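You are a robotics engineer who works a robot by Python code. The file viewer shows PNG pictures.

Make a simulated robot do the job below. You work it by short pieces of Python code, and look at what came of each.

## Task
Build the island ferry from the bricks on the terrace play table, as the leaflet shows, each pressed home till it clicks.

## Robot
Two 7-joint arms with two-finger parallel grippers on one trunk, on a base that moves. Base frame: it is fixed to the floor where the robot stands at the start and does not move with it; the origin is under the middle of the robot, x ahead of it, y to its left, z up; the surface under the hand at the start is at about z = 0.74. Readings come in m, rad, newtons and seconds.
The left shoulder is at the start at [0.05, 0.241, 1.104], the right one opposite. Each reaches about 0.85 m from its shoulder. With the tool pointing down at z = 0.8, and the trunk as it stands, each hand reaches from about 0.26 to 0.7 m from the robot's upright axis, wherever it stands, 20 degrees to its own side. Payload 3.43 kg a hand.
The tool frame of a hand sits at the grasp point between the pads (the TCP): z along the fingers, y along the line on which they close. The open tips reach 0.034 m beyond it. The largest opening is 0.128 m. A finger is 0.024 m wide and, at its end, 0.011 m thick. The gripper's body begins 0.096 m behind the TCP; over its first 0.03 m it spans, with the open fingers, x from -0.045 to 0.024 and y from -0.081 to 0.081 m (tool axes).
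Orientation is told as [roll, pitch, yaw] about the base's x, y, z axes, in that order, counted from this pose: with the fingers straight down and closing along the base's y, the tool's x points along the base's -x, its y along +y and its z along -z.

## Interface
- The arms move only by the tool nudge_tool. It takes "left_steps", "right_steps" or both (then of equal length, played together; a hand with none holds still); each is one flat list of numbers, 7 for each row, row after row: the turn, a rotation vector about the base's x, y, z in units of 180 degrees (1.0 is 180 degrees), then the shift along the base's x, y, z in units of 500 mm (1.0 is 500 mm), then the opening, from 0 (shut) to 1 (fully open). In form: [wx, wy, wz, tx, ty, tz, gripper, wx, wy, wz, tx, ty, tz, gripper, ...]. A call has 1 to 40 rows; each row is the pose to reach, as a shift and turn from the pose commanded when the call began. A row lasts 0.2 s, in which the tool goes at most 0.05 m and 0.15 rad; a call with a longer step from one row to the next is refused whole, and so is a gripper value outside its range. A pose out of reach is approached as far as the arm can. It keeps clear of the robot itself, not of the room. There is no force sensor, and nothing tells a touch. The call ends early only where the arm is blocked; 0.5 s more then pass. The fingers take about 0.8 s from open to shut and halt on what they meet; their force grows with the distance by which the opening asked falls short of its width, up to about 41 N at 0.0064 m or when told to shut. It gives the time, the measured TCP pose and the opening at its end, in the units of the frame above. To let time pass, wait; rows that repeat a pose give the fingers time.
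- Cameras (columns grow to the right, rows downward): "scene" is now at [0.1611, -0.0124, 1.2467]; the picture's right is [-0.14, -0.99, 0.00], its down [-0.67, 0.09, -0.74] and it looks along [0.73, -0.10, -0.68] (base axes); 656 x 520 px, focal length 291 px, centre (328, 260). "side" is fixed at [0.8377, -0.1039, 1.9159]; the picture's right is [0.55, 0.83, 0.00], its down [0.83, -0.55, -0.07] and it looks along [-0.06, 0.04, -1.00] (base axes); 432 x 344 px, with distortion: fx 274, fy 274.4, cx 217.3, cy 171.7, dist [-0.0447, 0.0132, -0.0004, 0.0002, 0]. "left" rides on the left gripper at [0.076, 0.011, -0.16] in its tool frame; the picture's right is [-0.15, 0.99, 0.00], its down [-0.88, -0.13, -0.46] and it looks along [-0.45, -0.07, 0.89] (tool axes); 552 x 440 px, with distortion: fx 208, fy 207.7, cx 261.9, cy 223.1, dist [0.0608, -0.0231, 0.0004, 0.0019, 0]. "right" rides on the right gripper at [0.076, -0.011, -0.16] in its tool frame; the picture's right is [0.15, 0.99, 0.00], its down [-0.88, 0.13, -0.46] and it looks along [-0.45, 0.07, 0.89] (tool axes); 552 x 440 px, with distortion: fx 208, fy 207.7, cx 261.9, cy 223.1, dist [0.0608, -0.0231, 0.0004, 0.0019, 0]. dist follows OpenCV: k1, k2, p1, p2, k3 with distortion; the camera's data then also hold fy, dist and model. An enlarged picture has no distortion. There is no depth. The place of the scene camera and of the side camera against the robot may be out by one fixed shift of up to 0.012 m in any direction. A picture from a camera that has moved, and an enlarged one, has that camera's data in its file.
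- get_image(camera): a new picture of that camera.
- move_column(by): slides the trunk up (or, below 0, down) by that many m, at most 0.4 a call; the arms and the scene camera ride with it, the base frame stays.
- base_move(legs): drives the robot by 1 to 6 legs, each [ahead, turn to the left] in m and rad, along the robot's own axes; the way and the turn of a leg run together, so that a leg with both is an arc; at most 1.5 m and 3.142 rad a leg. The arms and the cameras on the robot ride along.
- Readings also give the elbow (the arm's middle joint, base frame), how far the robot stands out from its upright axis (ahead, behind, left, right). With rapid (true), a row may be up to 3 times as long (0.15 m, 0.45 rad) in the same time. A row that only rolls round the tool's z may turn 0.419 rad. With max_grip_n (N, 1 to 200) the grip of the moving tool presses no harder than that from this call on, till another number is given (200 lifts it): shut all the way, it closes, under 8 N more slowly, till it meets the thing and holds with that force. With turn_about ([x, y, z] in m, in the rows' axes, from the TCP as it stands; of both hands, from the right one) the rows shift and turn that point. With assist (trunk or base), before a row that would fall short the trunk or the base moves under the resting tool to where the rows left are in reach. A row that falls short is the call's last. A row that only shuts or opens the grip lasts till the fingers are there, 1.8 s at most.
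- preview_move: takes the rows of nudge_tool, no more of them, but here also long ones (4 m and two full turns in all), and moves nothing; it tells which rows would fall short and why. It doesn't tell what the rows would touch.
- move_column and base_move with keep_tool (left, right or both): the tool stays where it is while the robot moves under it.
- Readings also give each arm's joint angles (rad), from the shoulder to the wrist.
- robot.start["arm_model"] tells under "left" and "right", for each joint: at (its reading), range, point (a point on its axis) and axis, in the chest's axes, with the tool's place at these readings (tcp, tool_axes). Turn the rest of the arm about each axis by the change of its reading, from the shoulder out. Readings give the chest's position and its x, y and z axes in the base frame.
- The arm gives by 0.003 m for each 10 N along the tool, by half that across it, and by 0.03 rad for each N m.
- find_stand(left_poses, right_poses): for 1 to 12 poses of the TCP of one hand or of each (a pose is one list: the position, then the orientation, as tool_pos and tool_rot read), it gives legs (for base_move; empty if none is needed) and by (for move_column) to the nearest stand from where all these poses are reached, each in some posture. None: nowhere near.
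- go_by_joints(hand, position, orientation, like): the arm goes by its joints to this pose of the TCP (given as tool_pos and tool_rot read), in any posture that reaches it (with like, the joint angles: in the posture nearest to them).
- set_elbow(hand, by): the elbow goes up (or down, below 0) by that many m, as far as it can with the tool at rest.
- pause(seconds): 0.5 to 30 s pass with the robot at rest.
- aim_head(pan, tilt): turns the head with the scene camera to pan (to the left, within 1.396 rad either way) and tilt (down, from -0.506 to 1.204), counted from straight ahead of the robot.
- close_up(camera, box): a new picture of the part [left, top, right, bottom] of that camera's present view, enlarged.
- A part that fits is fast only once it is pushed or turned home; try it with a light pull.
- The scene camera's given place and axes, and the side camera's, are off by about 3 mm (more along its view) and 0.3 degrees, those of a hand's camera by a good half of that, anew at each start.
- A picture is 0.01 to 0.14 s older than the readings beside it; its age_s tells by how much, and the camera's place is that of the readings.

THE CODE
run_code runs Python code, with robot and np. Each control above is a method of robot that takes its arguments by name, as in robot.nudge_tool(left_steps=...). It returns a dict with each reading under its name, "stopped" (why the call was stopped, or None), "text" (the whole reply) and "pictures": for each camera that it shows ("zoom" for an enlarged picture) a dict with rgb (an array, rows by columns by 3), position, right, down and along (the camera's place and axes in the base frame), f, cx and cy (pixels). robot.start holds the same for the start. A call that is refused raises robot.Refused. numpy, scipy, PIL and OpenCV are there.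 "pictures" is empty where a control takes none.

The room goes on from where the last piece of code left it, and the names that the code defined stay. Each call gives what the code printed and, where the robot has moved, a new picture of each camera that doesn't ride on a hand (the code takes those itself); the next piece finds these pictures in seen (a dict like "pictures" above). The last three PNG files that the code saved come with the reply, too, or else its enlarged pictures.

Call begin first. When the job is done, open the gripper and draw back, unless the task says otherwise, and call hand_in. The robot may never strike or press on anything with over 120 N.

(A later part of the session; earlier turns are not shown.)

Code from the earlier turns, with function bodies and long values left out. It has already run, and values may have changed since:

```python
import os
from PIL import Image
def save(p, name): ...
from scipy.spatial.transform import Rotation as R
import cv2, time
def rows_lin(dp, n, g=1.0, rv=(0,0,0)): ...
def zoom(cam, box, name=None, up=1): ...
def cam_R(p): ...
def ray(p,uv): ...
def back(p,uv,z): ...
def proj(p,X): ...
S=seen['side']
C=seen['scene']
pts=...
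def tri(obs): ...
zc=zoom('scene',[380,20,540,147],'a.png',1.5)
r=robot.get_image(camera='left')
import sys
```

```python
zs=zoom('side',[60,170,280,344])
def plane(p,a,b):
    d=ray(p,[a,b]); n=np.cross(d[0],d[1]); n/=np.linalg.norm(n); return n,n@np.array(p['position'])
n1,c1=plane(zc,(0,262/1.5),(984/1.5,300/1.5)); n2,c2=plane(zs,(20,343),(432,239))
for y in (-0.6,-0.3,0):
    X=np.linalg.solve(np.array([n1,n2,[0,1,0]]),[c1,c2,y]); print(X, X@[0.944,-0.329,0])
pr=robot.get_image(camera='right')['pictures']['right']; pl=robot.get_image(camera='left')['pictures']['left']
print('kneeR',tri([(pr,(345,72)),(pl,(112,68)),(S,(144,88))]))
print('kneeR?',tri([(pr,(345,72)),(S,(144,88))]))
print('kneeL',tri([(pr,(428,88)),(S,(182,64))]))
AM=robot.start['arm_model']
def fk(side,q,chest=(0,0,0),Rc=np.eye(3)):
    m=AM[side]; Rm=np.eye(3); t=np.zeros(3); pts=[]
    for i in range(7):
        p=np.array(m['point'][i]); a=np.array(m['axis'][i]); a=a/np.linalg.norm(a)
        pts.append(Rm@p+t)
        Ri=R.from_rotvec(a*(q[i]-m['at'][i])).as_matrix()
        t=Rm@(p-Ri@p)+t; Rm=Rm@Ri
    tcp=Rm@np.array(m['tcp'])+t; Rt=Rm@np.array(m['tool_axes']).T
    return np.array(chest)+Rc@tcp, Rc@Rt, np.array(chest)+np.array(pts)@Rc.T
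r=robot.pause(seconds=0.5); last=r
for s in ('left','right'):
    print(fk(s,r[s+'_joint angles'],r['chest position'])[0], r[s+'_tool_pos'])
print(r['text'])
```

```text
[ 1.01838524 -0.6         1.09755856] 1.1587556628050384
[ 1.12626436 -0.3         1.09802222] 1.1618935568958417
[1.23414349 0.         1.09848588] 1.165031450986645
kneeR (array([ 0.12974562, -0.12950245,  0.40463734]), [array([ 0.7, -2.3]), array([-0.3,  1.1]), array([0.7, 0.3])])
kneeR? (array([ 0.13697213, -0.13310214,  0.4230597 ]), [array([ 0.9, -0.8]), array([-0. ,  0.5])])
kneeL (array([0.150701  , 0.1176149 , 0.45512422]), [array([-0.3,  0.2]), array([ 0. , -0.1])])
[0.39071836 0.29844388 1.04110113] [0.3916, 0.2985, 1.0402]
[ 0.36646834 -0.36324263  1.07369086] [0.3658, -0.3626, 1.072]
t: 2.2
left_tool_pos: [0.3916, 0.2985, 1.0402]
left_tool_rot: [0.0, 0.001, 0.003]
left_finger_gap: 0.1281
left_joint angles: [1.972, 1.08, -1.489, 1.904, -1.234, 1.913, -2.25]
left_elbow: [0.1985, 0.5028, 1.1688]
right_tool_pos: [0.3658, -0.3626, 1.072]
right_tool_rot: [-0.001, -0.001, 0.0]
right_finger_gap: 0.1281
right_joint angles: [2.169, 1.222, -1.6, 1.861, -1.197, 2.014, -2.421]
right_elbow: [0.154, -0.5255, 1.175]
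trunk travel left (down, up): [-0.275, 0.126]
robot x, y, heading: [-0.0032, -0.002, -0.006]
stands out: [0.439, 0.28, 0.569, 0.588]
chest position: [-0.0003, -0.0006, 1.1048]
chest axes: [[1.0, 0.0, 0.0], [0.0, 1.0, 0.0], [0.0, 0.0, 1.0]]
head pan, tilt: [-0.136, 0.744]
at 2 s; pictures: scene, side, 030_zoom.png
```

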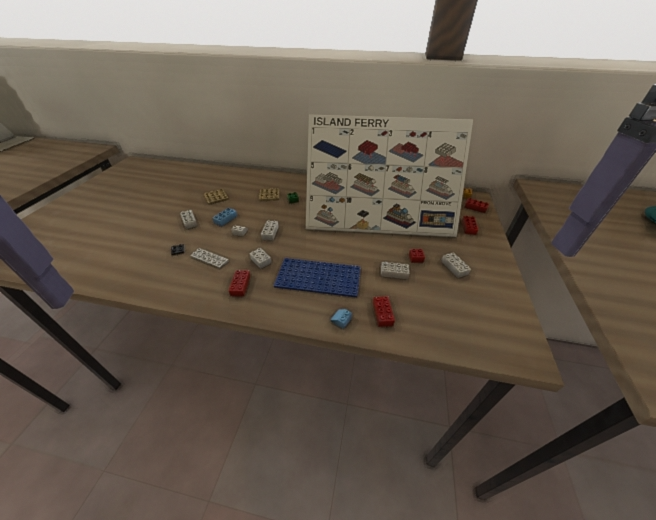

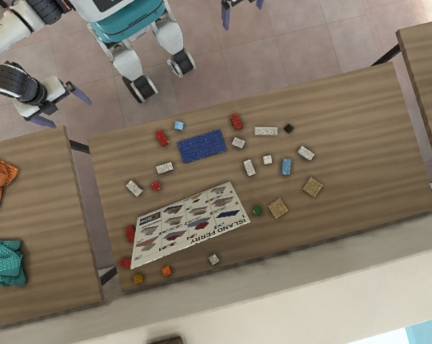

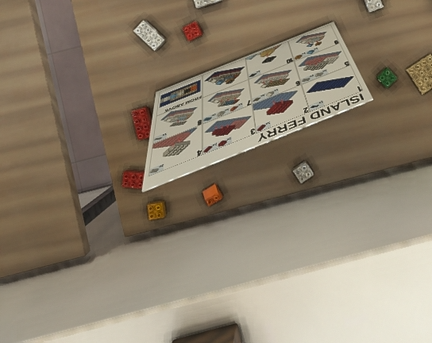

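```python
np.set_printoptions(precision=4,suppress=True,linewidth=160)
R0=np.diag([-1.,1,-1])
def Rrpy(rpy): return R.from_euler('xyz',rpy).as_matrix()@R0
def rpy_of(Rm): return R.from_matrix(Rm@R0.T).as_euler('xyz')
def Rz(a): return R.from_euler('z',a).as_matrix()
def Ryaw(a): return Rz(a)@R0
cmd={'left':dict(p=np.array([0.3917,0.2988,1.0410]),R=R0.copy(),g=1.0),'right':dict(p=np.array([0.3665,-0.3622,1.0720]),R=R0.copy(),g=1.0)}
def meas(side,r=None):
    r=r or last
    return np.array(r[side+'_tool_pos']),Rrpy(r[side+'_tool_rot'])
def status(side,r=None):
    r=r or last
    p,Rm=meas(side,r)
    e=R.from_matrix(Rm@cmd[side]['R'].T).as_rotvec()
    print(side,'t',r['t'],'pos',p,'rpy',np.array(r[side+'_tool_rot']),'err mm',((p-cmd[side]['p'])*1000).round(1),'mrad',(e*1000).round(0),'gap',r[side+'_finger_gap'],'q',np.round(r[side+'_joint angles'],2),'stop',r['stopped'])
def build_rows(side,wps,step=0.04,astep=0.12):
    c=cmd[side]; p0,Ra=c['p'],c['R']; rows=[]; p,Rm,g=p0.copy(),Ra.copy(),c['g']; poses=[]
    for w in wps:
        p1=np.array(w.get('p',p),float); R1=w.get('R',Rm); g1=w.get('g',g)
        rv=w['rv'] if 'rv' in w else R.from_matrix(R1@Rm.T).as_rotvec()
        n=max(w.get('n',1),int(np.ceil(np.linalg.norm(p1-p)/w.get('step',step)-1e-9)),int(np.ceil(np.linalg.norm(rv)/astep-1e-9)))
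        for i in range(1,n+1):
            f=i/n; pi=p+(p1-p)*f; Ri=R.from_rotvec(np.array(rv)*f).as_matrix()@Rm
            poses.append((pi,Ri,g1))
        p,Rm,g=poses[-1][0],poses[-1][1],g1
    return poses
def enc(side,poses):
    c=cmd[side]; out=[]
    for pi,Ri,g in poses:
        out+=list(R.from_matrix(Ri@c['R'].T).as_rotvec()/np.pi)+list((pi-c['p'])/0.5)+[float(g)]
    return [float(x) for x in out]
class Stop(Exception): pass
def go(side,wps,step=0.04,astep=0.12,quiet=False,allow_stop=False,**kw):
    global last
    if isinstance(wps,dict): wps=[wps]
    poses=build_rows(side,wps,step,astep)
    while poses:
        k=0
        while k<min(40,len(poses)) and R.from_matrix(poses[k][1]@cmd[side]['R'].T).magnitude()<2.9: k+=1
        ch,poses=poses[:k],poses[k:]
        r=robot.nudge_tool(**{side+'_steps':enc(side,ch)},**kw); last=r
        cmd[side].update(p=ch[-1][0].copy(),R=ch[-1][1].copy(),g=ch[-1][2])
        pm,Rm=meas(side)
        if r['stopped']:
            print('STOPPED',r['text'])
            cmd[side].update(p=pm,R=Rm)
            if not allow_stop: raise Stop(r['stopped'])
            return r
    if not quiet: status(side)
    return r
def prev(side,wps,step=0.15,astep=0.4):
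    if isinstance(wps,dict): wps=[wps]
    poses=build_rows(side,wps,step,astep)
    r=robot.preview_move(**{side+'_steps':enc(side,poses)})
    print(r['text']); return r
def chestT(r): return np.array(r['chest position']),np.array(r['chest axes']).T
def ride(r0,r1):
    p0,A0=chestT(r0); p1,A1=chestT(r1)
    da=np.arctan2(A1[1,0],A1[0,0])-np.arctan2(A0[1,0],A0[0,0]); Q=Rz(da)
    for s in cmd:
        cmd[s]['p']=p1+Q@(cmd[s]['p']-p0); cmd[s]['R']=Q@cmd[s]['R']
def heading(r=None):
    A=chestT(r or last)[1]; return np.arctan2(A[1,0],A[0,0])
def drive(legs):
    global last
    r0=last; r=robot.base_move(legs=[[float(a),float(b)] for a,b in legs]); last=r; ride(r0,r)
    print('base',r['stopped'],r['robot x, y, heading'],r['chest position'],'ds',ds(r['chest position']),'hd',round(heading(),4),'out',r['stands out']); return r
def column(by):
    global last
    r0=last; r=robot.move_column(by=float(by)); last=r; ride(r0,r); print('col',r['stopped'],r['chest position'],r['trunk travel left (down, up)']); return r
TH=-0.338
nv=np.array([np.cos(TH),np.sin(TH),0]); tv=np.array([-np.sin(TH),np.cos(TH),0]); zv=np.array([0,0,1.])
def ds(X): X=np.array(X); return np.array([X@nv,X@tv,X[...,2]]).T
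def W(d,s,z): return d*nv+s*tv+z*zv
def wrap(a): return (a+np.pi)%(2*np.pi)-np.pi
tgt=W(0.19,0.16,0); a=np.arctan2(tgt[1],tgt[0])
r=drive([[0,a],[np.linalg.norm(tgt),0],[0,TH-a]])
print(r['text'])
status('left');status('right')
r=robot.aim_head(pan=0.0,tilt=0.9); last=r
```

```text
base None [0.232, 0.0873, -0.348] [0.2343, 0.0886, 1.1048] ds [0.1917 0.1613 1.1048] hd -0.3478 out [0.439, 0.28, 0.569, 0.588]
t: 7.1
left_tool_pos: [0.7036, 0.2367, 1.0412]
left_tool_rot: [0.0, -0.001, -0.348]
left_finger_gap: 0.1281
left_joint angles: [1.97, 1.079, -1.485, 1.902, -1.234, 1.915, -2.25]
left_elbow: [0.5976, 0.495, 1.1699]
right_tool_pos: [0.4556, -0.3776, 1.0731]
right_tool_rot: [0.0, 0.001, -0.347]
right_finger_gap: 0.1281
right_joint angles: [2.166, 1.223, -1.599, 1.862, -1.199, 2.012, -2.421]
right_elbow: [0.1989, -0.4573, 1.1761]
trunk travel left (down, up): [-0.275, 0.126]
robot x, y, heading: [0.232, 0.0873, -0.348]
stands out: [0.439, 0.28, 0.569, 0.588]
chest position: [0.2343, 0.0886, 1.1048]
chest axes: [[0.9401, -0.3408, 0.0], [0.3408, 0.9401, -0.0002], [0.0001, 0.0002, 1.0]]
head pan, tilt: [-0.136, 0.744]
left t 7.1 pos [0.7036 0.2367 1.0412] rpy [ 0.    -0.001 -0.348] err mm [-1.3  0.2  0.2] mrad [-0. -1. -0.] gap 0.1281 q [ 1.97  1.08 -1.48  1.9  -1.23  1.92 -2.25] stop None
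right t 7.1 pos [ 0.4556 -0.3776  1.0731] rpy [ 0.     0.001 -0.347] err mm [-0.3 -1.2  1.1] mrad [0. 1. 1.] gap 0.1281 q [ 2.17  1.22 -1.6   1.86 -1.2   2.01 -2.42] stop None
at 8 s; pictures: scene, side
```

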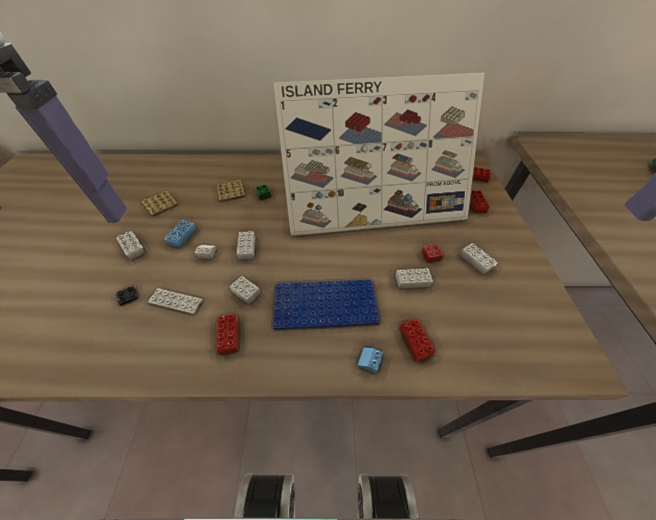

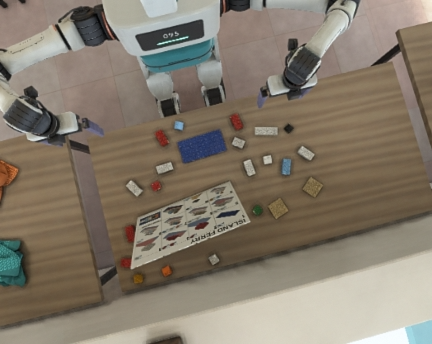

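```python
PL=np.array([0.644,-0.054,0.75])
go('right',[dict(p=[PL[0],PL[1],1.0],R=Ryaw(TH)),dict(p=[PL[0],PL[1],0.84])])
def img(cam): return robot.get_image(camera=cam)['pictures'][cam]
def zoom_at(cam,X,half,name=None,up=1,p=None):
    p=p or img(cam); X=np.array(X,float)
    uv=proj(p,X)[0]; dist=(X-p['position'])@p['along']
    H,Wd=p['rgb'].shape[:2]
    hh=half*p['f']/dist; hh=max(hh,H/12); hw=hh*Wd/H
    hh=min(hh,H/2); hw=min(hw,Wd/2)
    u=np.clip(uv[0],hw,Wd-hw); v=np.clip(uv[1],hh,H-hh)
    return zoom(cam,[u-hw,v-hh,u+hw,v+hh],name,up)
p=img('right'); save(p,'a.png')
z=zoom_at('right',PL,0.06,'b.png',2)
print({k:(v if k!='rgb' else v.shape) for k,v in z.items()})
print({k:(v if k!='rgb' else v.shape) for k,v in p.items()})
```

```text
right t 11.5 pos [ 0.6423 -0.055   0.8394] rpy [-0.001  0.    -0.34 ] err mm [-1.7 -1.  -0.6] mrad [-1.  0. -2.] gap 0.1281 q [ 1.72  0.18 -1.84  1.59 -1.43  1.32 -1.78] stop None
{'position': array([ 0.5671, -0.0403,  0.9998]), 'right': array([ 0.1931,  0.9811, -0.0004]), 'down': array([ 0.8731, -0.1717,  0.4563]), 'along': array([ 0.4476, -0.0884, -0.8898]), 'f': 951.2, 'cx': 271.0, 'cy': 384.1, 'age_s': 0.047, 'rgb': (443, 552, 3)}
{'position': array([ 0.5671, -0.0403,  0.9998]), 'right': array([ 0.1931,  0.9811, -0.0004]), 'down': array([ 0.8731, -0.1717,  0.4563]), 'along': array([ 0.4476, -0.0884, -0.8898]), 'f': 208.0, 'cx': 261.9, 'cy': 223.1, 'fy': 207.7, 'dist': array([ 0.0608, -0.0231,  0.0004,  0.0019,  0.    ]), 'model': 'radial', 'age_s': 0.047, 'rgb': (440, 552, 3)}
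at 11 s; pictures: scene, side, a.png, b.png
```

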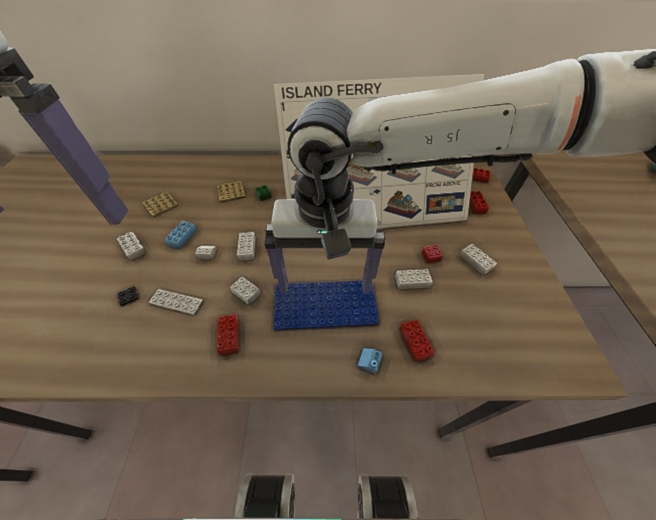

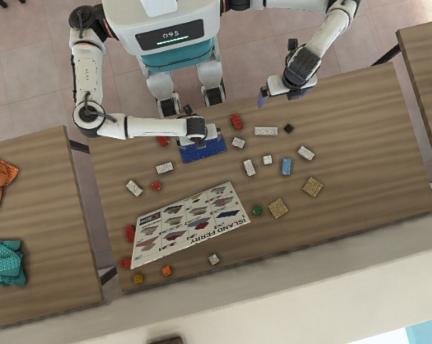

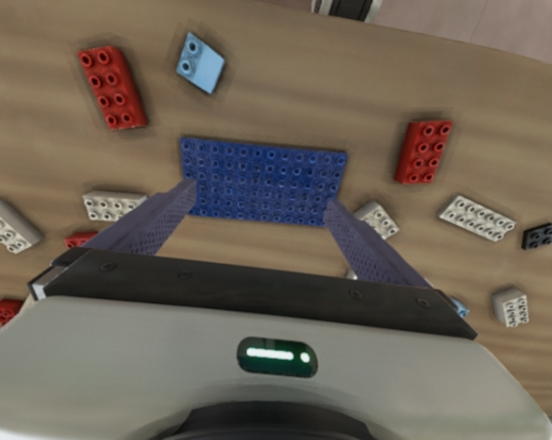

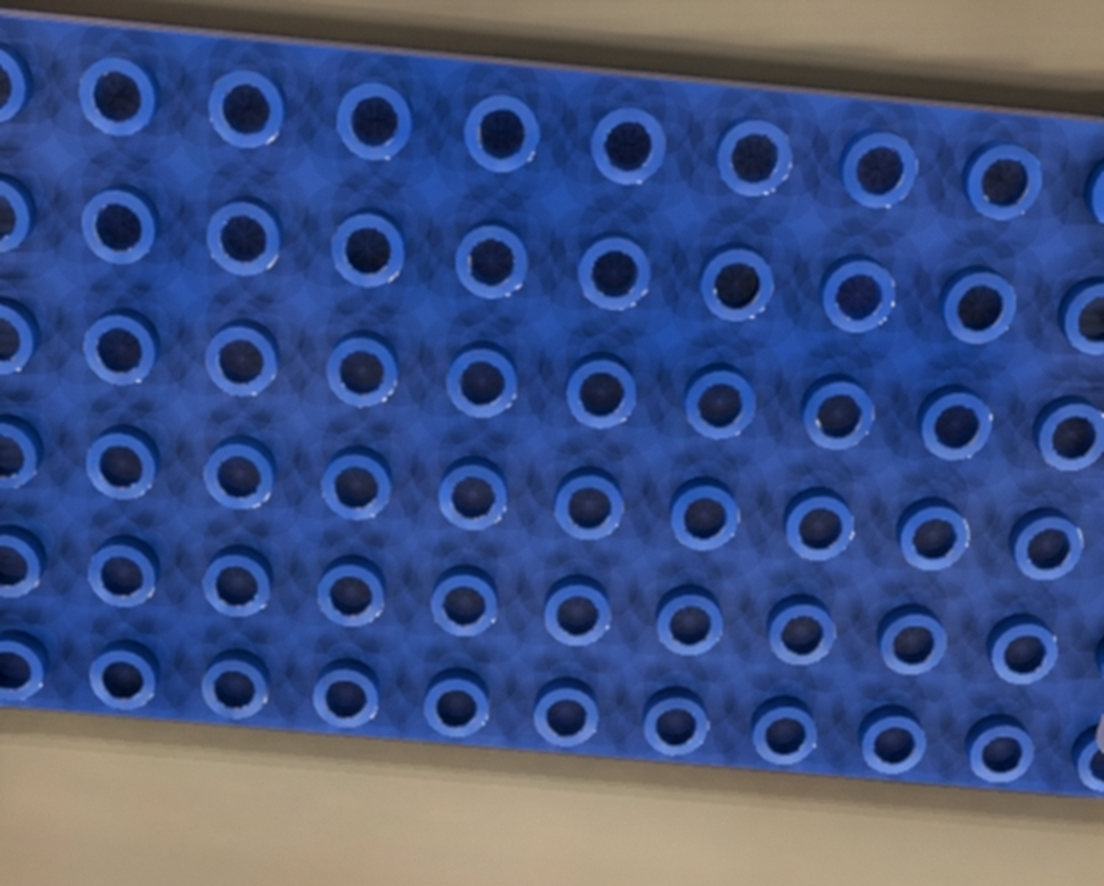

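```python
from scipy.optimize import least_squares
from scipy import ndimage as ndi
PITCH=0.016; RIN=0.0030; ROUT=0.00475
def rectify(p,O,Rm,hx,hy,res=0.0002):
    nx,ny=int(hx/res),int(hy/res)
    gx,gy=np.meshgrid(np.arange(-nx,nx+1)*res,np.arange(-ny,ny+1)*res)
    X=np.array(O)+gx[...,None]*Rm[:,0]+gy[...,None]*Rm[:,1]
    uv=proj(p,X.reshape(-1,3)).reshape(gx.shape+(2,)).astype(np.float32)-PIXOFF
    im=cv2.remap(p['rgb'].astype(np.float32),uv[...,0],uv[...,1],cv2.INTER_CUBIC,borderMode=cv2.BORDER_REPLICATE)
    H,Wd=p['rgb'].shape[:2]
    ok=(uv[...,0]>1)&(uv[...,0]<Wd-2)&(uv[...,1]>1)&(uv[...,1]<H-2)
    return im,ok,(nx,ny)
PIXOFF=np.float32(0.0)
def ringmap(im,ok,res=0.0002,wout=1.0,sig=1.0):
    g=np.log(np.clip(im,0,None).mean(2)+12)
    g=cv2.GaussianBlur(g,(0,0),sig)
    gx=cv2.Sobel(g,cv2.CV_32F,1,0,ksize=3)/8; gy=cv2.Sobel(g,cv2.CV_32F,0,1,ksize=3)/8
    m=np.sqrt(gx**2+gy**2+0.05**2); gx=gx/m*ok; gy=gy/m*ok
    n=int(ROUT/res)+5; x,y=np.meshgrid(np.arange(-n,n+1),np.arange(-n,n+1)); rr=np.hypot(x,y)+1e-9
    wi=np.exp(-0.5*((rr-RIN/res)/0.9)**2); wi/=wi.sum(); wo=np.exp(-0.5*((rr-ROUT/res)/0.9)**2); wo/=wo.sum()
    k=(wi-wout*wo)/(1+wout)
    return cv2.filter2D(gx.astype(np.float32),-1,(k*x/rr).astype(np.float32))+cv2.filter2D(gy.astype(np.float32),-1,(k*y/rr).astype(np.float32))
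def subpix(Sm,i,j):
    a=Sm[i-1:i+2,j-1:j+2].astype(float)
    if a.shape!=(3,3): return j,i
    g=np.array([a[1,2]-a[1,0],a[2,1]-a[0,1]])/2
    Hh=np.array([[a[1,2]-2*a[1,1]+a[1,0],(a[2,2]-a[2,0]-a[0,2]+a[0,0])/4],[0,a[2,1]-2*a[1,1]+a[0,1]]]); Hh[1,0]=Hh[0,1]
    try: d=np.clip(-np.linalg.solve(Hh,g),-1,1)
    except: d=np.zeros(2)
    return j+d[0],i+d[1]
def rings(p,O,Rm,hx,hy,thr=0.3,res=0.0002,wout=1.0):
    im,ok,(nx,ny)=rectify(p,O,Rm,hx,hy,res); Sm=ringmap(im,ok,res,wout)
    mx=ndi.maximum_filter(Sm,size=int(0.012/res)); I,J=np.where((Sm==mx)&(Sm>thr))
    out=[];sc=[]
    okE=ndi.minimum_filter(ok.astype(np.uint8),size=int(2*ROUT/res),mode='constant')
    for i,j in zip(I,J):
        if not okE[i,j]: continue
        x,y=subpix(Sm,i,j); out.append(np.array(O)+(x-nx)*res*Rm[:,0]+(y-ny)*res*Rm[:,1]); sc.append(Sm[i,j])
    return np.array(out).reshape(-1,3),np.array(sc),im,Sm
z=zoom_at('right',PL,0.075)
X,sc,im,Sm=rings(z,[PL[0],PL[1],0.75],Rz(TH),0.06,0.11)
print(len(X),sc.round(2))
print(ds(X)[np.lexsort((ds(X)[:,1],(ds(X)[:,0]/0.016).round()))][:14])
Image.fromarray(np.hstack([np.clip(im,0,255),np.repeat(np.clip(Sm*400,0,255)[...,None],3,2)]).astype(np.uint8)).save('a.png')
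# radial profile
g=im.mean(2); prof=[]
for Xi in X:
    l=Rz(TH).T@(Xi-np.array([PL[0],PL[1],0.75]))/0.0002+[300,550,0]
    th=np.linspace(0,2*np.pi,60,endpoint=False); rr=np.arange(8,32)
    prof.append(ndi.map_coordinates(g,[l[1]+rr[:,None]*np.sin(th),l[0]+rr[:,None]*np.cos(th)],order=1).mean(1))
print(np.c_[rr*0.2,np.gradient(np.mean(prof,0))].T.round(1))
```

```text
63 [0.87 0.88 0.89 0.89 0.9  0.91 0.86 0.9  0.9  0.9  0.91 0.91 0.86 0.89 0.89 0.89 0.91 0.9  0.86 0.86 0.88 0.88 0.91 0.89 0.86 0.88 0.9  0.87 0.9  0.9  0.87
 0.87 0.88 0.9  0.9  0.9  0.88 0.9  0.88 0.89 0.89 0.91 0.87 0.9  0.9  0.88 0.9  0.92 0.87 0.91 0.9  0.88 0.91 0.92 0.88 0.9  0.9  0.91 0.91 0.92 0.89 0.5
 0.42]
[[0.5836 0.2145 0.75  ]
 [0.5827 0.2306 0.75  ]
 [0.5902 0.086  0.75  ]
 [0.5895 0.1021 0.75  ]
 [0.5886 0.1181 0.75  ]
 [0.5878 0.1342 0.75  ]
 [0.5869 0.1502 0.75  ]
 [0.5861 0.1663 0.75  ]
 [0.5853 0.1824 0.75  ]
 [0.5845 0.1984 0.75  ]
 [0.5997 0.2153 0.75  ]
 [0.5988 0.2314 0.75  ]
 [0.6063 0.0869 0.75  ]
 [0.6055 0.1029 0.75  ]]
[[  1.6   1.8   2.    2.2   2.4   2.6   2.8   3.    3.2   3.4   3.6   3.8   4.    4.2   4.4   4.6   4.8   5.    5.2   5.4   5.6   5.8   6.    6.2]
 [ -1.4  -1.4  -1.2   0.1   4.1  10.9  17.   17.9  13.    6.1   1.6   0.2  -0.1  -2.5  -7.7 -12.4 -12.3  -7.4  -2.1   0.7   1.4   1.4   1.4   1.4]]
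at 11 s; pictures: a.png
```

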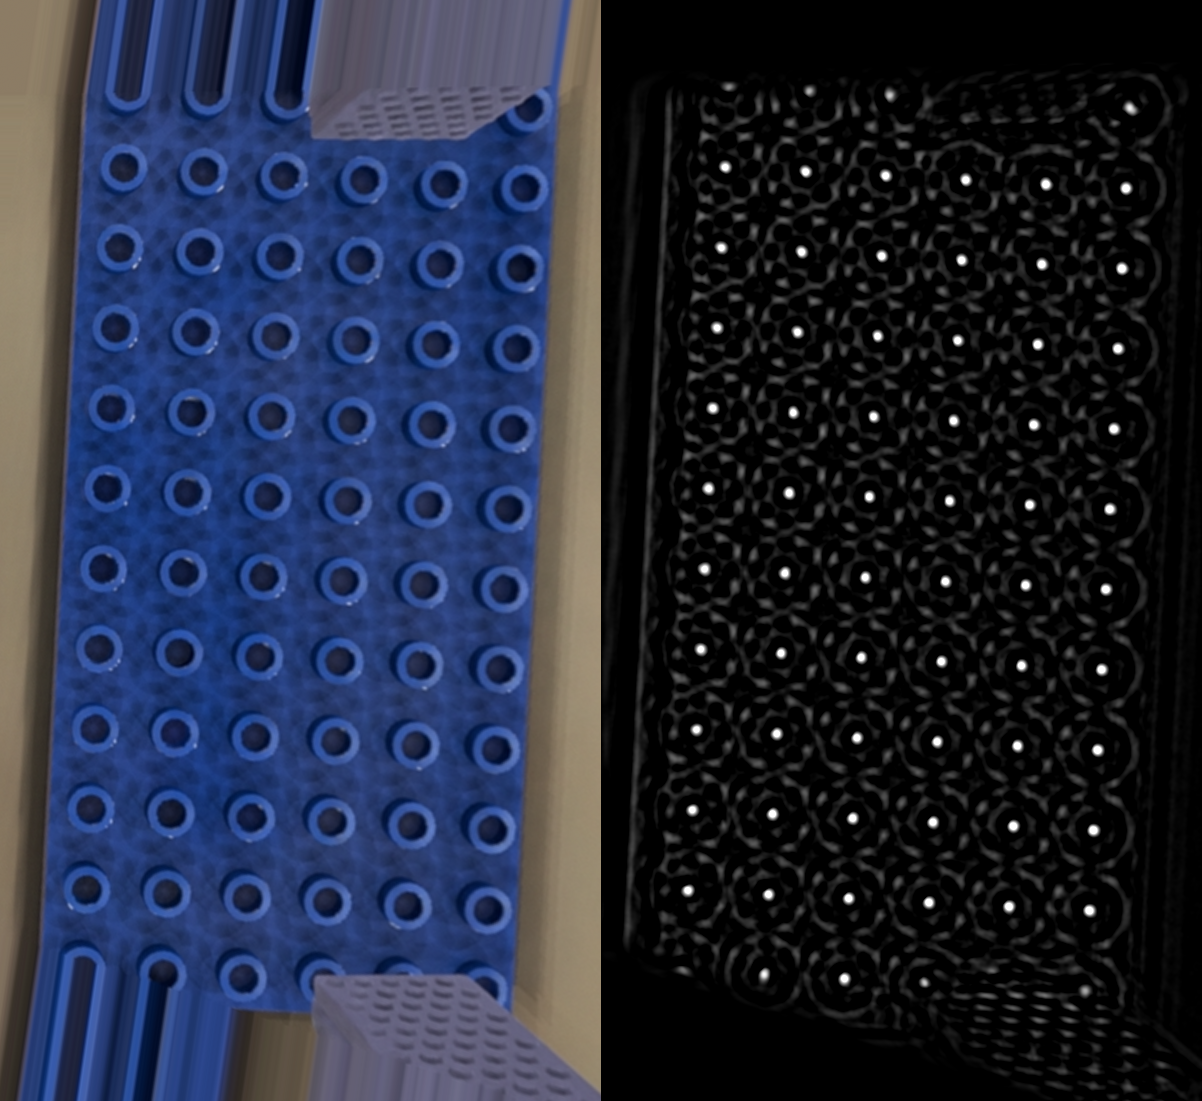

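```python
RIN=0.00293; ROUT=0.0047
def lattice(nx,ny):  # x: length index, y: width index
    i,j=np.meshgrid(np.arange(nx)-(nx-1)/2,np.arange(ny)-(ny-1)/2,indexing='ij')
    return np.c_[i.ravel()*PITCH,j.ravel()*PITCH,np.zeros(nx*ny)]
def match(X,M,tol):
    D=np.linalg.norm(X[:,None,:2]-M[None,:,:2],axis=2); j=D.argmin(1); k=np.where(D.min(1)<tol)[0]
    return k,j[k]
def fit2d(X,L,c,a,tol=0.006):
    c=np.array(c,float)
    for it in range(4):
        k,j=match(X,L@Rz(a).T+c,tol if it<2 else min(tol,0.002))
        if len(k)<2: return None
        A=L[j,:2]; B=X[k,:2]; Am,Bm=A.mean(0),B.mean(0); Hh=(A-Am).T@(B-Bm)
        a=a+wrap(np.arctan2(Hh[0,1]-Hh[1,0],Hh[0,0]+Hh[1,1])-a)
        c[:2]=Bm-Rz(a)[:2,:2]@Am
    e=X[k,:2]-(L[j]@Rz(a).T+c)[:,:2]
    return c,a,k,j,np.sqrt((e**2).sum(1).mean())
LP=lattice(12,6)
# plate frame: x along length from stern (robot's left) to bow (right)
pa=TH-np.pi/2+0.052
f=fit2d(X[sc>0.7],LP,[PL[0],PL[1],0.75],pa); print(f[0],f[1],len(f[2]),f[4], ds(f[0]))
PC,PA=f[0].copy(),f[1]
views={'left':[],'right':[]}
def calview(side):
    z=zoom_at(side,PC,0.085)
    X,sc,im,Sm=rings(z,PC,Rz(PA),0.105,0.056,thr=0.65)
    f=fit2d(X,LP,PC,PA)
    uv=proj(z,X[f[2]])
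    views[side].append(dict(z={k:v for k,v in z.items() if k!='rgb'},uv=uv,L=LP[f[3]],tool=meas(side),cmd=(cmd[side]['p'].copy(),cmd[side]['R'].copy())))
    print('  ',f[0],round(f[1],4),len(f[2]),round(f[4]*1000,2))
calview('right')
for dz,yaw,dd,dsv in [(0.80,0,0,0),(0.90,0,0.0,0.03),(0.86,-0.8,0,0),(0.82,-1.57,0,0),(0.88,-1.57,-0.02,0.0),(0.84,-2.3,0,0),(0.82,-3.14,0,0),(0.84,-1.57,0,0),(0.84,0,0,0)]:
    P=PC+dd*nv+dsv*tv; P[2]=dz
    go('right',dict(p=P,R=Ryaw(TH+yaw)),astep=0.14)
    calview('right')
```

```text
[ 0.6443 -0.0565  0.75  ] -1.8576393881265258 61 0.00024085299967943605 [0.6266 0.1603 0.75  ]
   [ 0.6443 -0.0565  0.75  ] -1.8576 66 0.27
right t 12.4 pos [ 0.645  -0.0587  0.8001] rpy [ 0.001 -0.002 -0.34 ] err mm [ 0.7 -2.2  0.1] mrad [ 0. -2. -2.] gap 0.1281 q [ 1.65  0.17 -1.89  1.56 -1.49  1.27 -1.78] stop None
   [ 0.6408 -0.0511  0.75  ] -1.8151 19 0.09
right t 13.5 pos [ 0.6519 -0.0289  0.9024] rpy [ 0.001 -0.002 -0.34 ] err mm [-2.4 -0.7  2.4] mrad [ 0. -2. -2.] gap 0.1281 q [ 1.79  0.11 -1.74  1.51 -1.34  1.44 -1.78] stop None
Traceback (most recent call last):
  File "code12", line 36, in <module>
    calview('right')
    ~~~~~~~^^^^^^^^^
  File "code12", line 29, in calview
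    uv=proj(z,X[f[2]])
                ~^^^
TypeError: 'NoneType' object is not subscriptable
at 14 s; pictures: scene, side, 046_zoom.png, 049_zoom.png, 052_zoom.png
```

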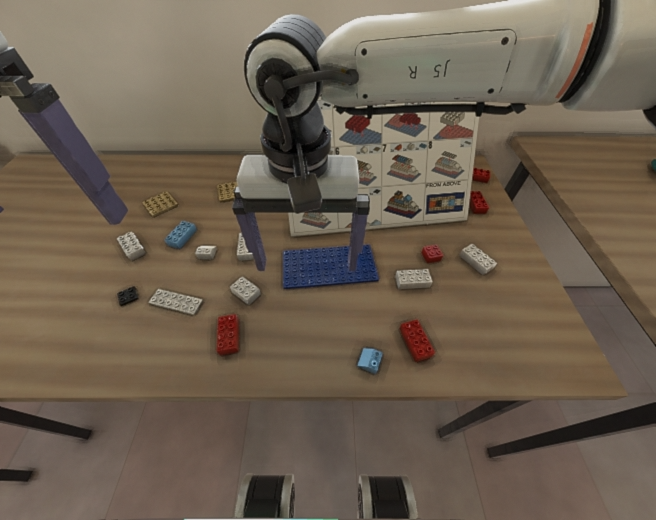

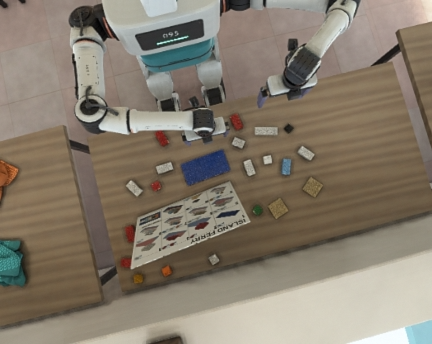

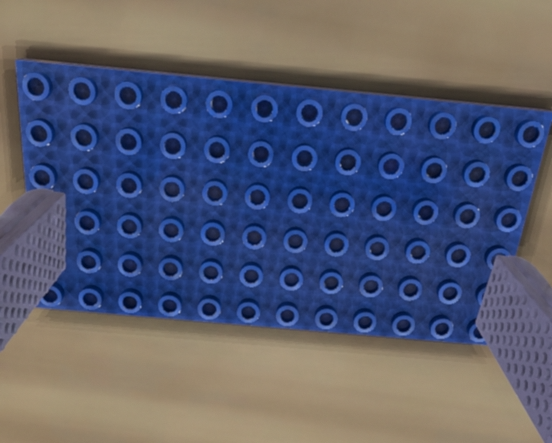

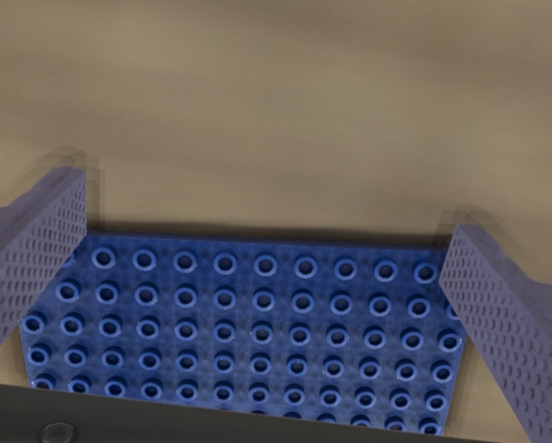

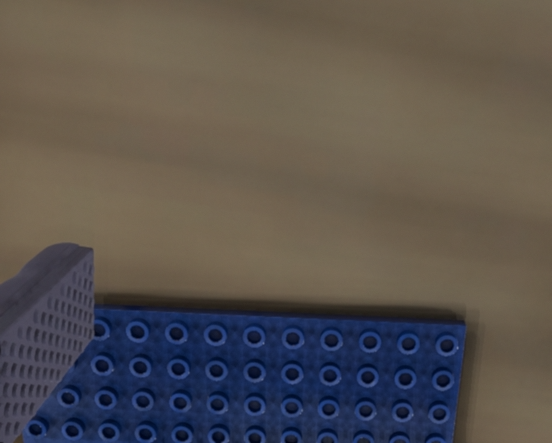

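```python
S1=img('side'); r=robot.pause(seconds=2); last=r; S2=img('side')
print(back(S1,(206,167),0.75), ds(back(S1,(206,167),0.75)))
d=np.abs(S1['rgb'].astype(float)-S2['rgb']).mean(2); print(cv2.GaussianBlur(d,(0,0),2).max())
d=np.abs(S['rgb'].astype(float)-S2['rgb']).mean(2)
Image.fromarray(np.clip(d*4,0,255).astype(np.uint8)).resize((864,688)).save('b.png')
zz=zoom('side',[156,127,256,207],'a.png',2)
c0=back(S1,(206,167),0.7515)[0]
go('right',dict(p=[c0[0],c0[1],0.86],R=Ryaw(TH)))
z=zoom_at('right',c0,0.1,'c.png',2)
```

```text
[[ 0.7288 -0.0895  0.75  ]] [[0.7173 0.1572 0.75  ]]
18.1924712350503
right t 16.6 pos [ 0.7273 -0.0897  0.8608] rpy [ 0.001  0.003 -0.34 ] err mm [-1.7 -0.1  0.8] mrad [ 2.  2. -2.] gap 0.1281 q [ 1.68  0.09 -1.78  1.16 -1.39  1.43 -2.1 ] stop None
at 17 s; pictures: scene, side, b.png, a.png, c.png
```

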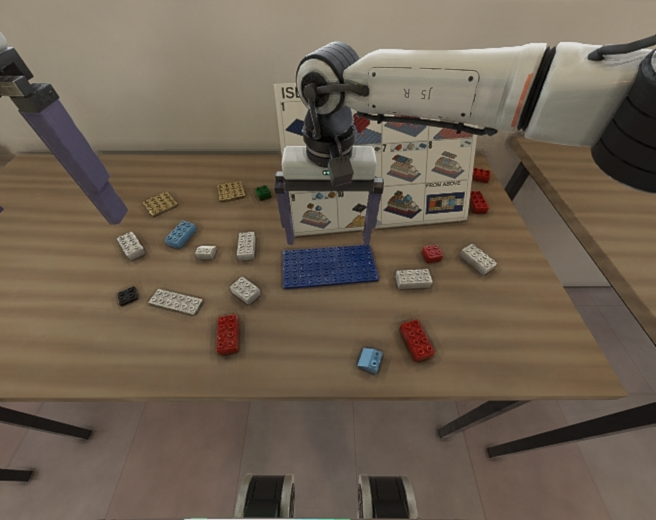

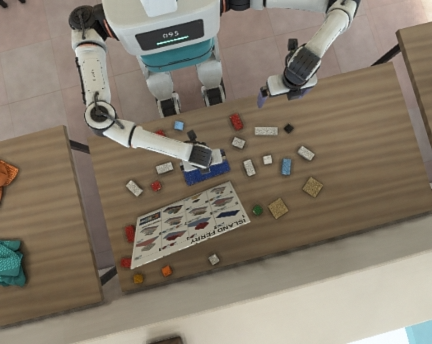

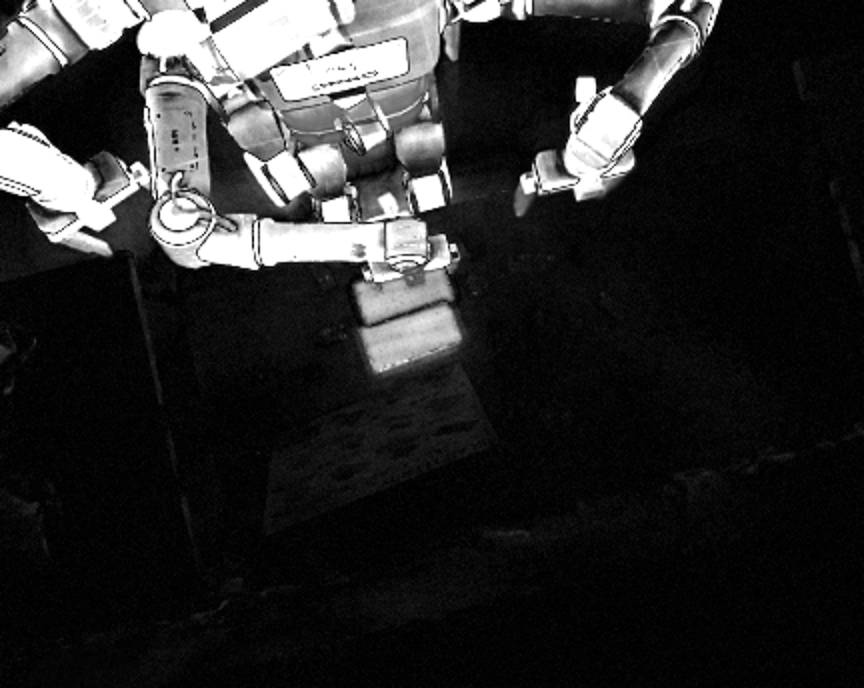

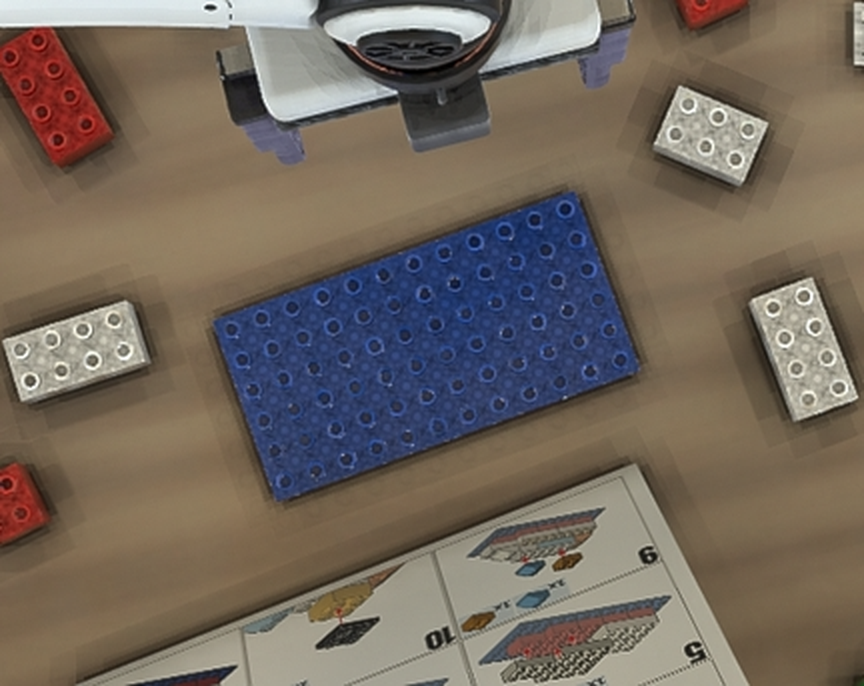

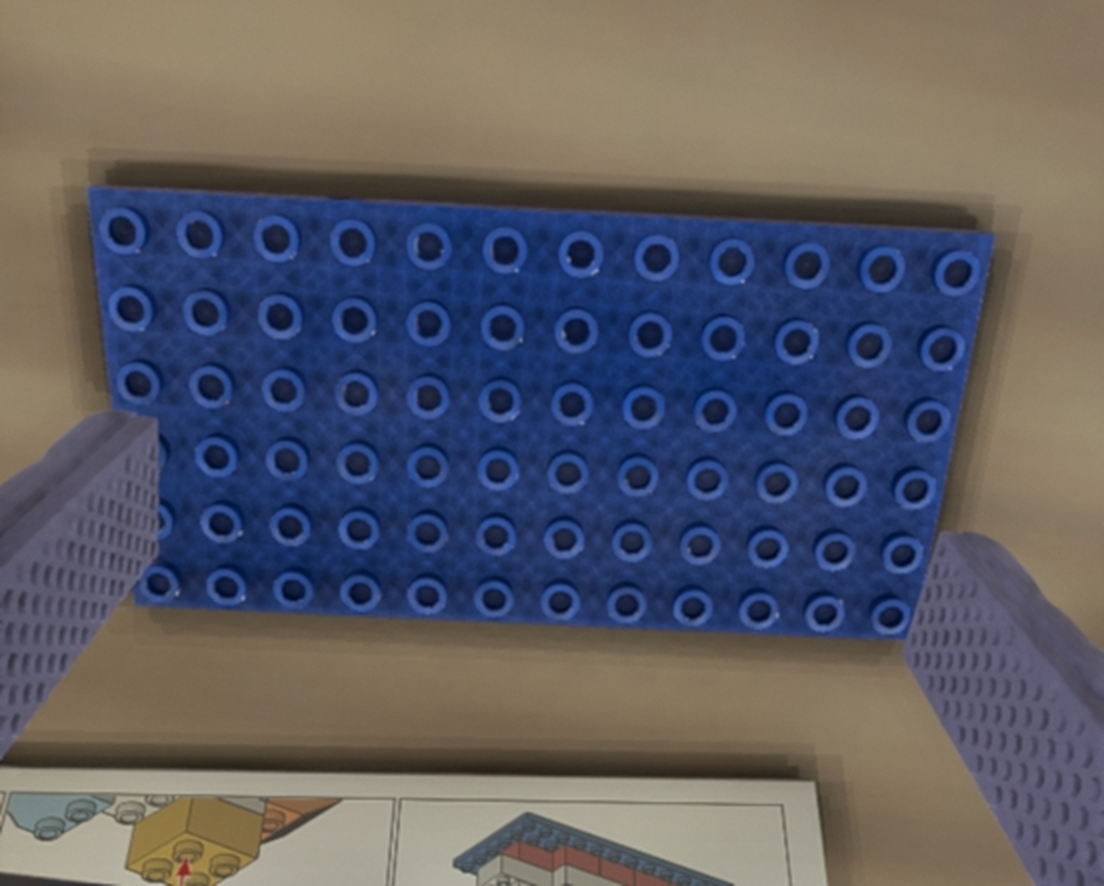

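```python
def search(X,L,c,a,rng=0.012,arng=0.1):
    best=None
    for da in np.arange(-arng,arng+1e-9,0.02):
        M=L@Rz(a+da).T
        for i in range(min(len(X),6)):
            for j in range(len(M)):
                cc=X[i]-M[j]
                if np.linalg.norm((cc-c)[:2])>rng: continue
                D=np.linalg.norm(X[:,None,:2]-(M+cc)[None,:,:2],axis=2).min(1)
                s=np.exp(-(D/0.0015)**2).sum()-0.01*np.linalg.norm((cc-c)[:2])/0.016
                if best is None or s>best[0]: best=(s,cc.copy(),a+da)
    return best
X,sc,im,Sm=rings(z,c0,Rz(PA),0.12,0.07,thr=0.65); X=X[np.argsort(-sc)]
b=search(X,LP,c0,PA,0.02); f=fit2d(X,LP,b[1],b[2]); print(f[0],f[1],len(f[2]),f[4]); PC,PA=f[0].copy(),f[1]
views={'left':[],'right':[]}
calview('right')
for dz,yaw,dd,dsv in [(0.81,0,0,0),(0.90,0,0.0,0.03),(0.86,-0.8,0,0),(0.82,-1.57,0,0),(0.88,-1.57,-0.02,0.0),(0.84,-2.3,-0.01,0),(0.83,-3.14,-0.02,0),(0.84,-1.57,0,0)]:
    P=PC+dd*nv+dsv*tv; P[2]=dz
    go('right',dict(p=P,R=Ryaw(TH+yaw)),astep=0.14)
    calview('right')
```

```text
[ 0.7281 -0.0939  0.7515] -1.8112990706287238 70 0.0003182315123013245
   [ 0.7281 -0.0939  0.7515] -1.8113 70 0.32
right t 17.3 pos [ 0.727  -0.0957  0.8095] rpy [ 0.    -0.002 -0.339] err mm [-1.1 -1.8 -0.5] mrad [-1. -2. -1.] gap 0.1281 q [ 1.62  0.08 -1.85  1.15 -1.41  1.34 -2.11] stop None
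   [ 0.7272 -0.0949  0.7515] -1.8108 64 0.37
right t 18.4 pos [ 0.7372 -0.0694  0.901 ] rpy [ 0.    -0.002 -0.339] err mm [-0.8 -3.8  1. ] mrad [-1. -2. -1.] gap 0.1281 q [ 1.75  0.01 -1.76  1.07 -1.33  1.5  -2.11] stop None
   [ 0.7275 -0.0949  0.7515] -1.8117 69 0.24
right t 19.9 pos [ 0.7276 -0.0946  0.8595] rpy [-0.002 -0.003 -1.141] err mm [-0.5 -0.7 -0.5] mrad [-4.  1. -3.] gap 0.1281 q [ 1.71  0.08 -1.85  1.16 -1.33  1.39 -1.32] stop None
   [ 0.7289 -0.0923  0.7515] -1.8124 67 0.41
right t 21.4 pos [ 0.7288 -0.0948  0.8207] rpy [-0.001  0.002 -1.912] err mm [ 0.7 -0.9  0.7] mrad [ 2.  0. -4.] gap 0.1281 q [ 1.66  0.07 -1.92  1.14 -1.34  1.31 -0.55] stop None
   [ 0.7314 -0.0924  0.7515] -1.8136 60 0.34
right t 22.3 pos [ 0.7084 -0.0889  0.8806] rpy [ 0.001  0.002 -1.91 ] err mm [-0.8 -1.6  0.6] mrad [ 2. -2. -2.] gap 0.1281 q [ 1.8   0.12 -1.89  1.28 -1.26  1.37 -0.49] stop None
   [ 0.7328 -0.0904  0.7515] -1.8125 60 0.28
right t 23.9 pos [ 0.7183 -0.0913  0.8411] rpy [-0.006 -0.001 -2.642] err mm [-0.3 -0.7  1.1] mrad [ 5.  4. -4.] gap 0.1281 q [ 1.76  0.08 -1.97  1.21 -1.25  1.29  0.2 ] stop None
   [ 0.7331 -0.0938  0.7515] -1.813 63 0.51
right t 25.4 pos [ 0.709  -0.0887  0.83  ] rpy [-0.002  0.001  2.801] err mm [-0.2 -1.4  0. ] mrad [ 2. -2. -4.] gap 0.1281 q [ 1.8   0.07 -2.06  1.27 -1.18  1.21  1.06] stop None
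   [ 0.7335 -0.0955  0.7515] -1.8133 69 0.11
right t 28.2 pos [ 0.7282 -0.0941  0.842 ] rpy [-0.003  0.002 -1.909] err mm [ 0.1 -0.2  2. ] mrad [ 3.  2. -1.] gap 0.1281 q [ 1.71  0.07 -1.9   1.15 -1.31  1.34 -0.56] stop None
   [ 0.7317 -0.0918  0.7515] -1.8112 60 0.19
at 28 s; pictures: scene, side, 081_zoom.png, 084_zoom.png, 087_zoom.png
```

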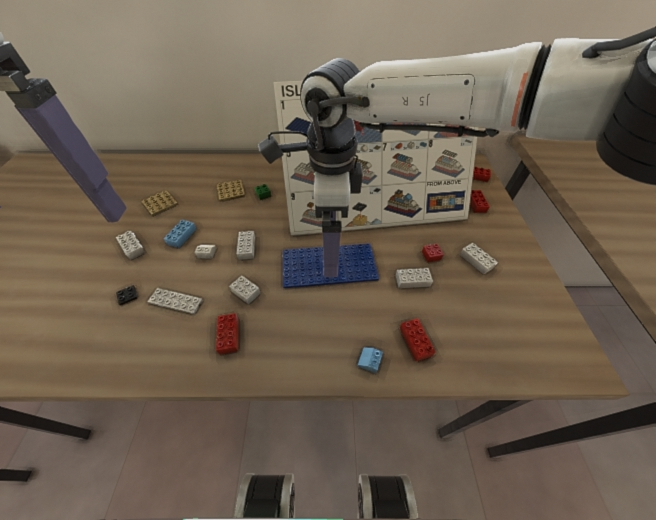

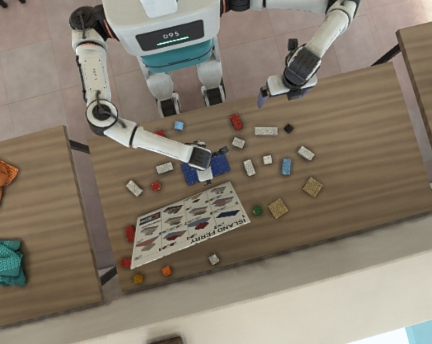

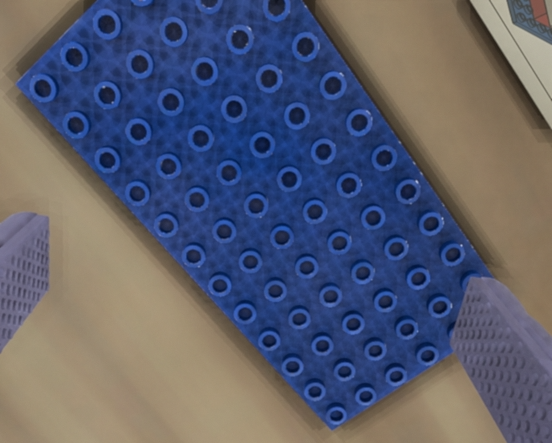

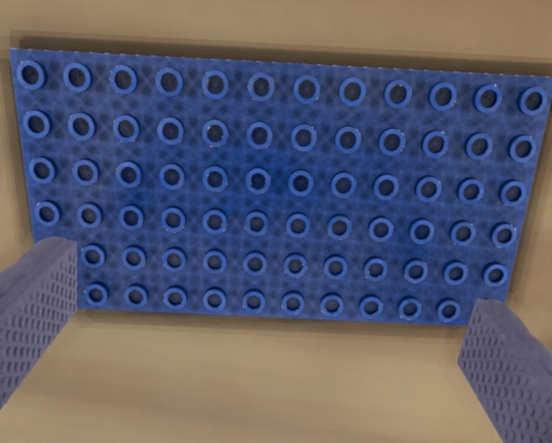

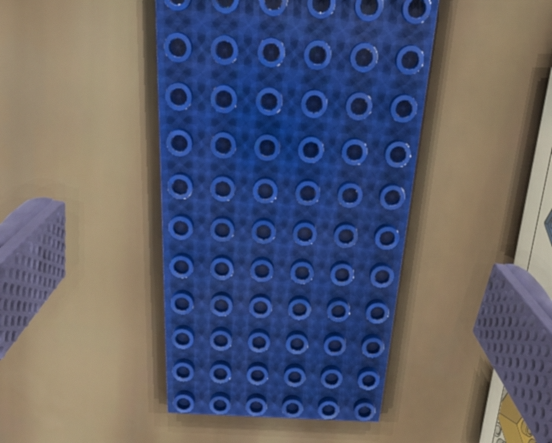

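```python
def pnp(z,uv,L,c,Rm):
    def res(x): return (proj(z,L@(R.from_rotvec(x[3:]).as_matrix()@Rm).T+c+x[:3])-uv).ravel()
    s=least_squares(res,np.zeros(6),x_scale=[1e-3]*3+[1e-2]*3,loss='soft_l1',f_scale=0.3)
    return c+s.x[:3],R.from_rotvec(s.x[3:]).as_matrix()@Rm,np.sqrt((res(s.x)**2).mean())
def handeye(side,use='tool'):
    V=views[side]; T=[]
    for v in V:
        c,Rm,e=pnp(v['z'],v['uv'],v['L'],PC,Rz(PA))
        Rc=cam_R(v['z']); U,_,Vt=np.linalg.svd(Rc); Rc=U@Vt
        T.append((Rc.T@(c-v['z']['position']),Rc.T@Rm))
        if use=='tool': print(c,R.from_matrix(Rm).as_euler('xyz'),round(e,3), 'cam in tool',v['tool'][1].T@(v['z']['position']-v['tool'][0]))
    v=V[0]; Rtc0=v['tool'][1].T@cam_R(v['z']); U,_,Vt=np.linalg.svd(Rtc0); Rtc0=U@Vt; ptc0=v['tool'][1].T@(v['z']['position']-v['tool'][0])
    def res(x):
        o=[]; Rtc=R.from_rotvec(x[3:6]).as_matrix()@Rtc0; ptc=ptc0+x[:3]
        for v,(pc,Rcp) in zip(V,T):
            pt,Rt=v[use]
            o+=list((pt+Rt@(ptc+Rtc@pc)-(PC+x[6:9]))/0.0005)+list(R.from_matrix(Rt@Rtc@Rcp@Rz(PA+x[9]).T).as_rotvec()/0.002)
        return np.r_[o,x[:3]/0.002,x[3:6]/0.004]
    s=least_squares(res,np.zeros(10),x_scale=1e-3); x=s.x
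    print(use,'cam offset',x[:3],'rot',x[3:6],'plate',PC+x[6:9],PA+x[9]); print((res(x)[:-6].reshape(-1,6)*[.5,.5,.5,2,2,2]).round(1))
    return ptc0+x[:3],R.from_rotvec(x[3:6]).as_matrix()@Rtc0,PC+x[6:9],PA+x[9]
HE={}
HE['right']=handeye('right'); _=handeye('right','cmd')
```

```text
[ 0.7285 -0.0939  0.7501] [-0.002   0.0015 -1.811 ] 0.069 cam in tool [ 0.0754 -0.0131 -0.1593]
[ 0.7276 -0.095   0.7501] [-0.001   0.0017 -1.8103] 0.085 cam in tool [ 0.076  -0.0131 -0.1607]
[ 0.7277 -0.0951  0.7504] [-0.0049  0.0013 -1.8116] 0.085 cam in tool [ 0.0762 -0.012  -0.161 ]
[ 0.7292 -0.0928  0.7497] [-0.0027  0.0012 -1.8123] 0.078 cam in tool [ 0.0739 -0.0121 -0.1588]
[ 0.7313 -0.0929  0.7501] [-0.001   0.0013 -1.8136] 0.091 cam in tool [ 0.0742 -0.0111 -0.1585]
[ 0.7328 -0.0908  0.7503] [-0.0029  0.0034 -1.8125] 0.078 cam in tool [ 0.0771 -0.0103 -0.159 ]
[ 0.7327 -0.0943  0.7494] [ 0.0031  0.0023 -1.813 ] 0.094 cam in tool [ 0.0751 -0.0102 -0.1579]
[ 0.7334 -0.0955  0.7512] [ 0.0034 -0.0006 -1.8132] 0.096 cam in tool [ 0.0761 -0.0106 -0.1608]
[ 0.7317 -0.092   0.751 ] [-0.0008  0.0042 -1.8112] 0.091 cam in tool [ 0.0746 -0.0107 -0.159 ]
tool cam offset [-0.0016  0.0019 -0.    ] rot [ 0.0002 -0.0024  0.0002] plate [ 0.7311 -0.094   0.7503] -1.8105531785010973
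[[ 0.1  1.  -0.   0.9 -0.6 -0.6]
 [-0.2 -0.1 -1.4  0.7 -2.1  1.4]
 [ 0.6 -1.5 -1.2  0.6  0.3  1.7]
 [-0.4  0.9  0.1 -0.5 -0.  -1.5]
 [ 0.3  0.3  0.7 -0.5  0.2 -1. ]
 [-0.1 -0.8  0.6 -0.2  1.8 -0.7]
 [-0.2 -0.2  0.6  1.5 -1.8  0.7]
 [-0.  -0.1 -0.6 -0.4 -1.2  0.2]
 [-0.1  0.6  1.2  1.2 -0.2 -0.2]]
cmd cam offset [-0.001   0.0019  0.    ] rot [ 0.0017 -0.0023 -0.0007] plate [ 0.7314 -0.0925  0.7497] -1.8072083318099488
[[ 1.1 -0.7 -0.2 -2.4 -2.5 -1. ]
 [-0.2  0.2 -0.3  0.   0.4 -0.1]
 [ 0.1  0.7 -1.6 -0.1  2.7  0.2]
 [-0.7  0.9  1.2  2.5  0.8 -0.9]
 [-0.8  0.2  0.6 -2.1  1.2  0.5]
 [ 0.1 -0.1  0.6 -1.2  4.8 -1.1]
 [ 0.5 -0.8  0.1 -1.9 -4.9  2.2]
 [ 0.4 -0.  -0.  -0.6 -0.2  1.9]
 [-0.5 -0.3 -0.3 -1.1 -1.  -1.7]]
at 28 s; pictures: none, as the robot has not moved
```

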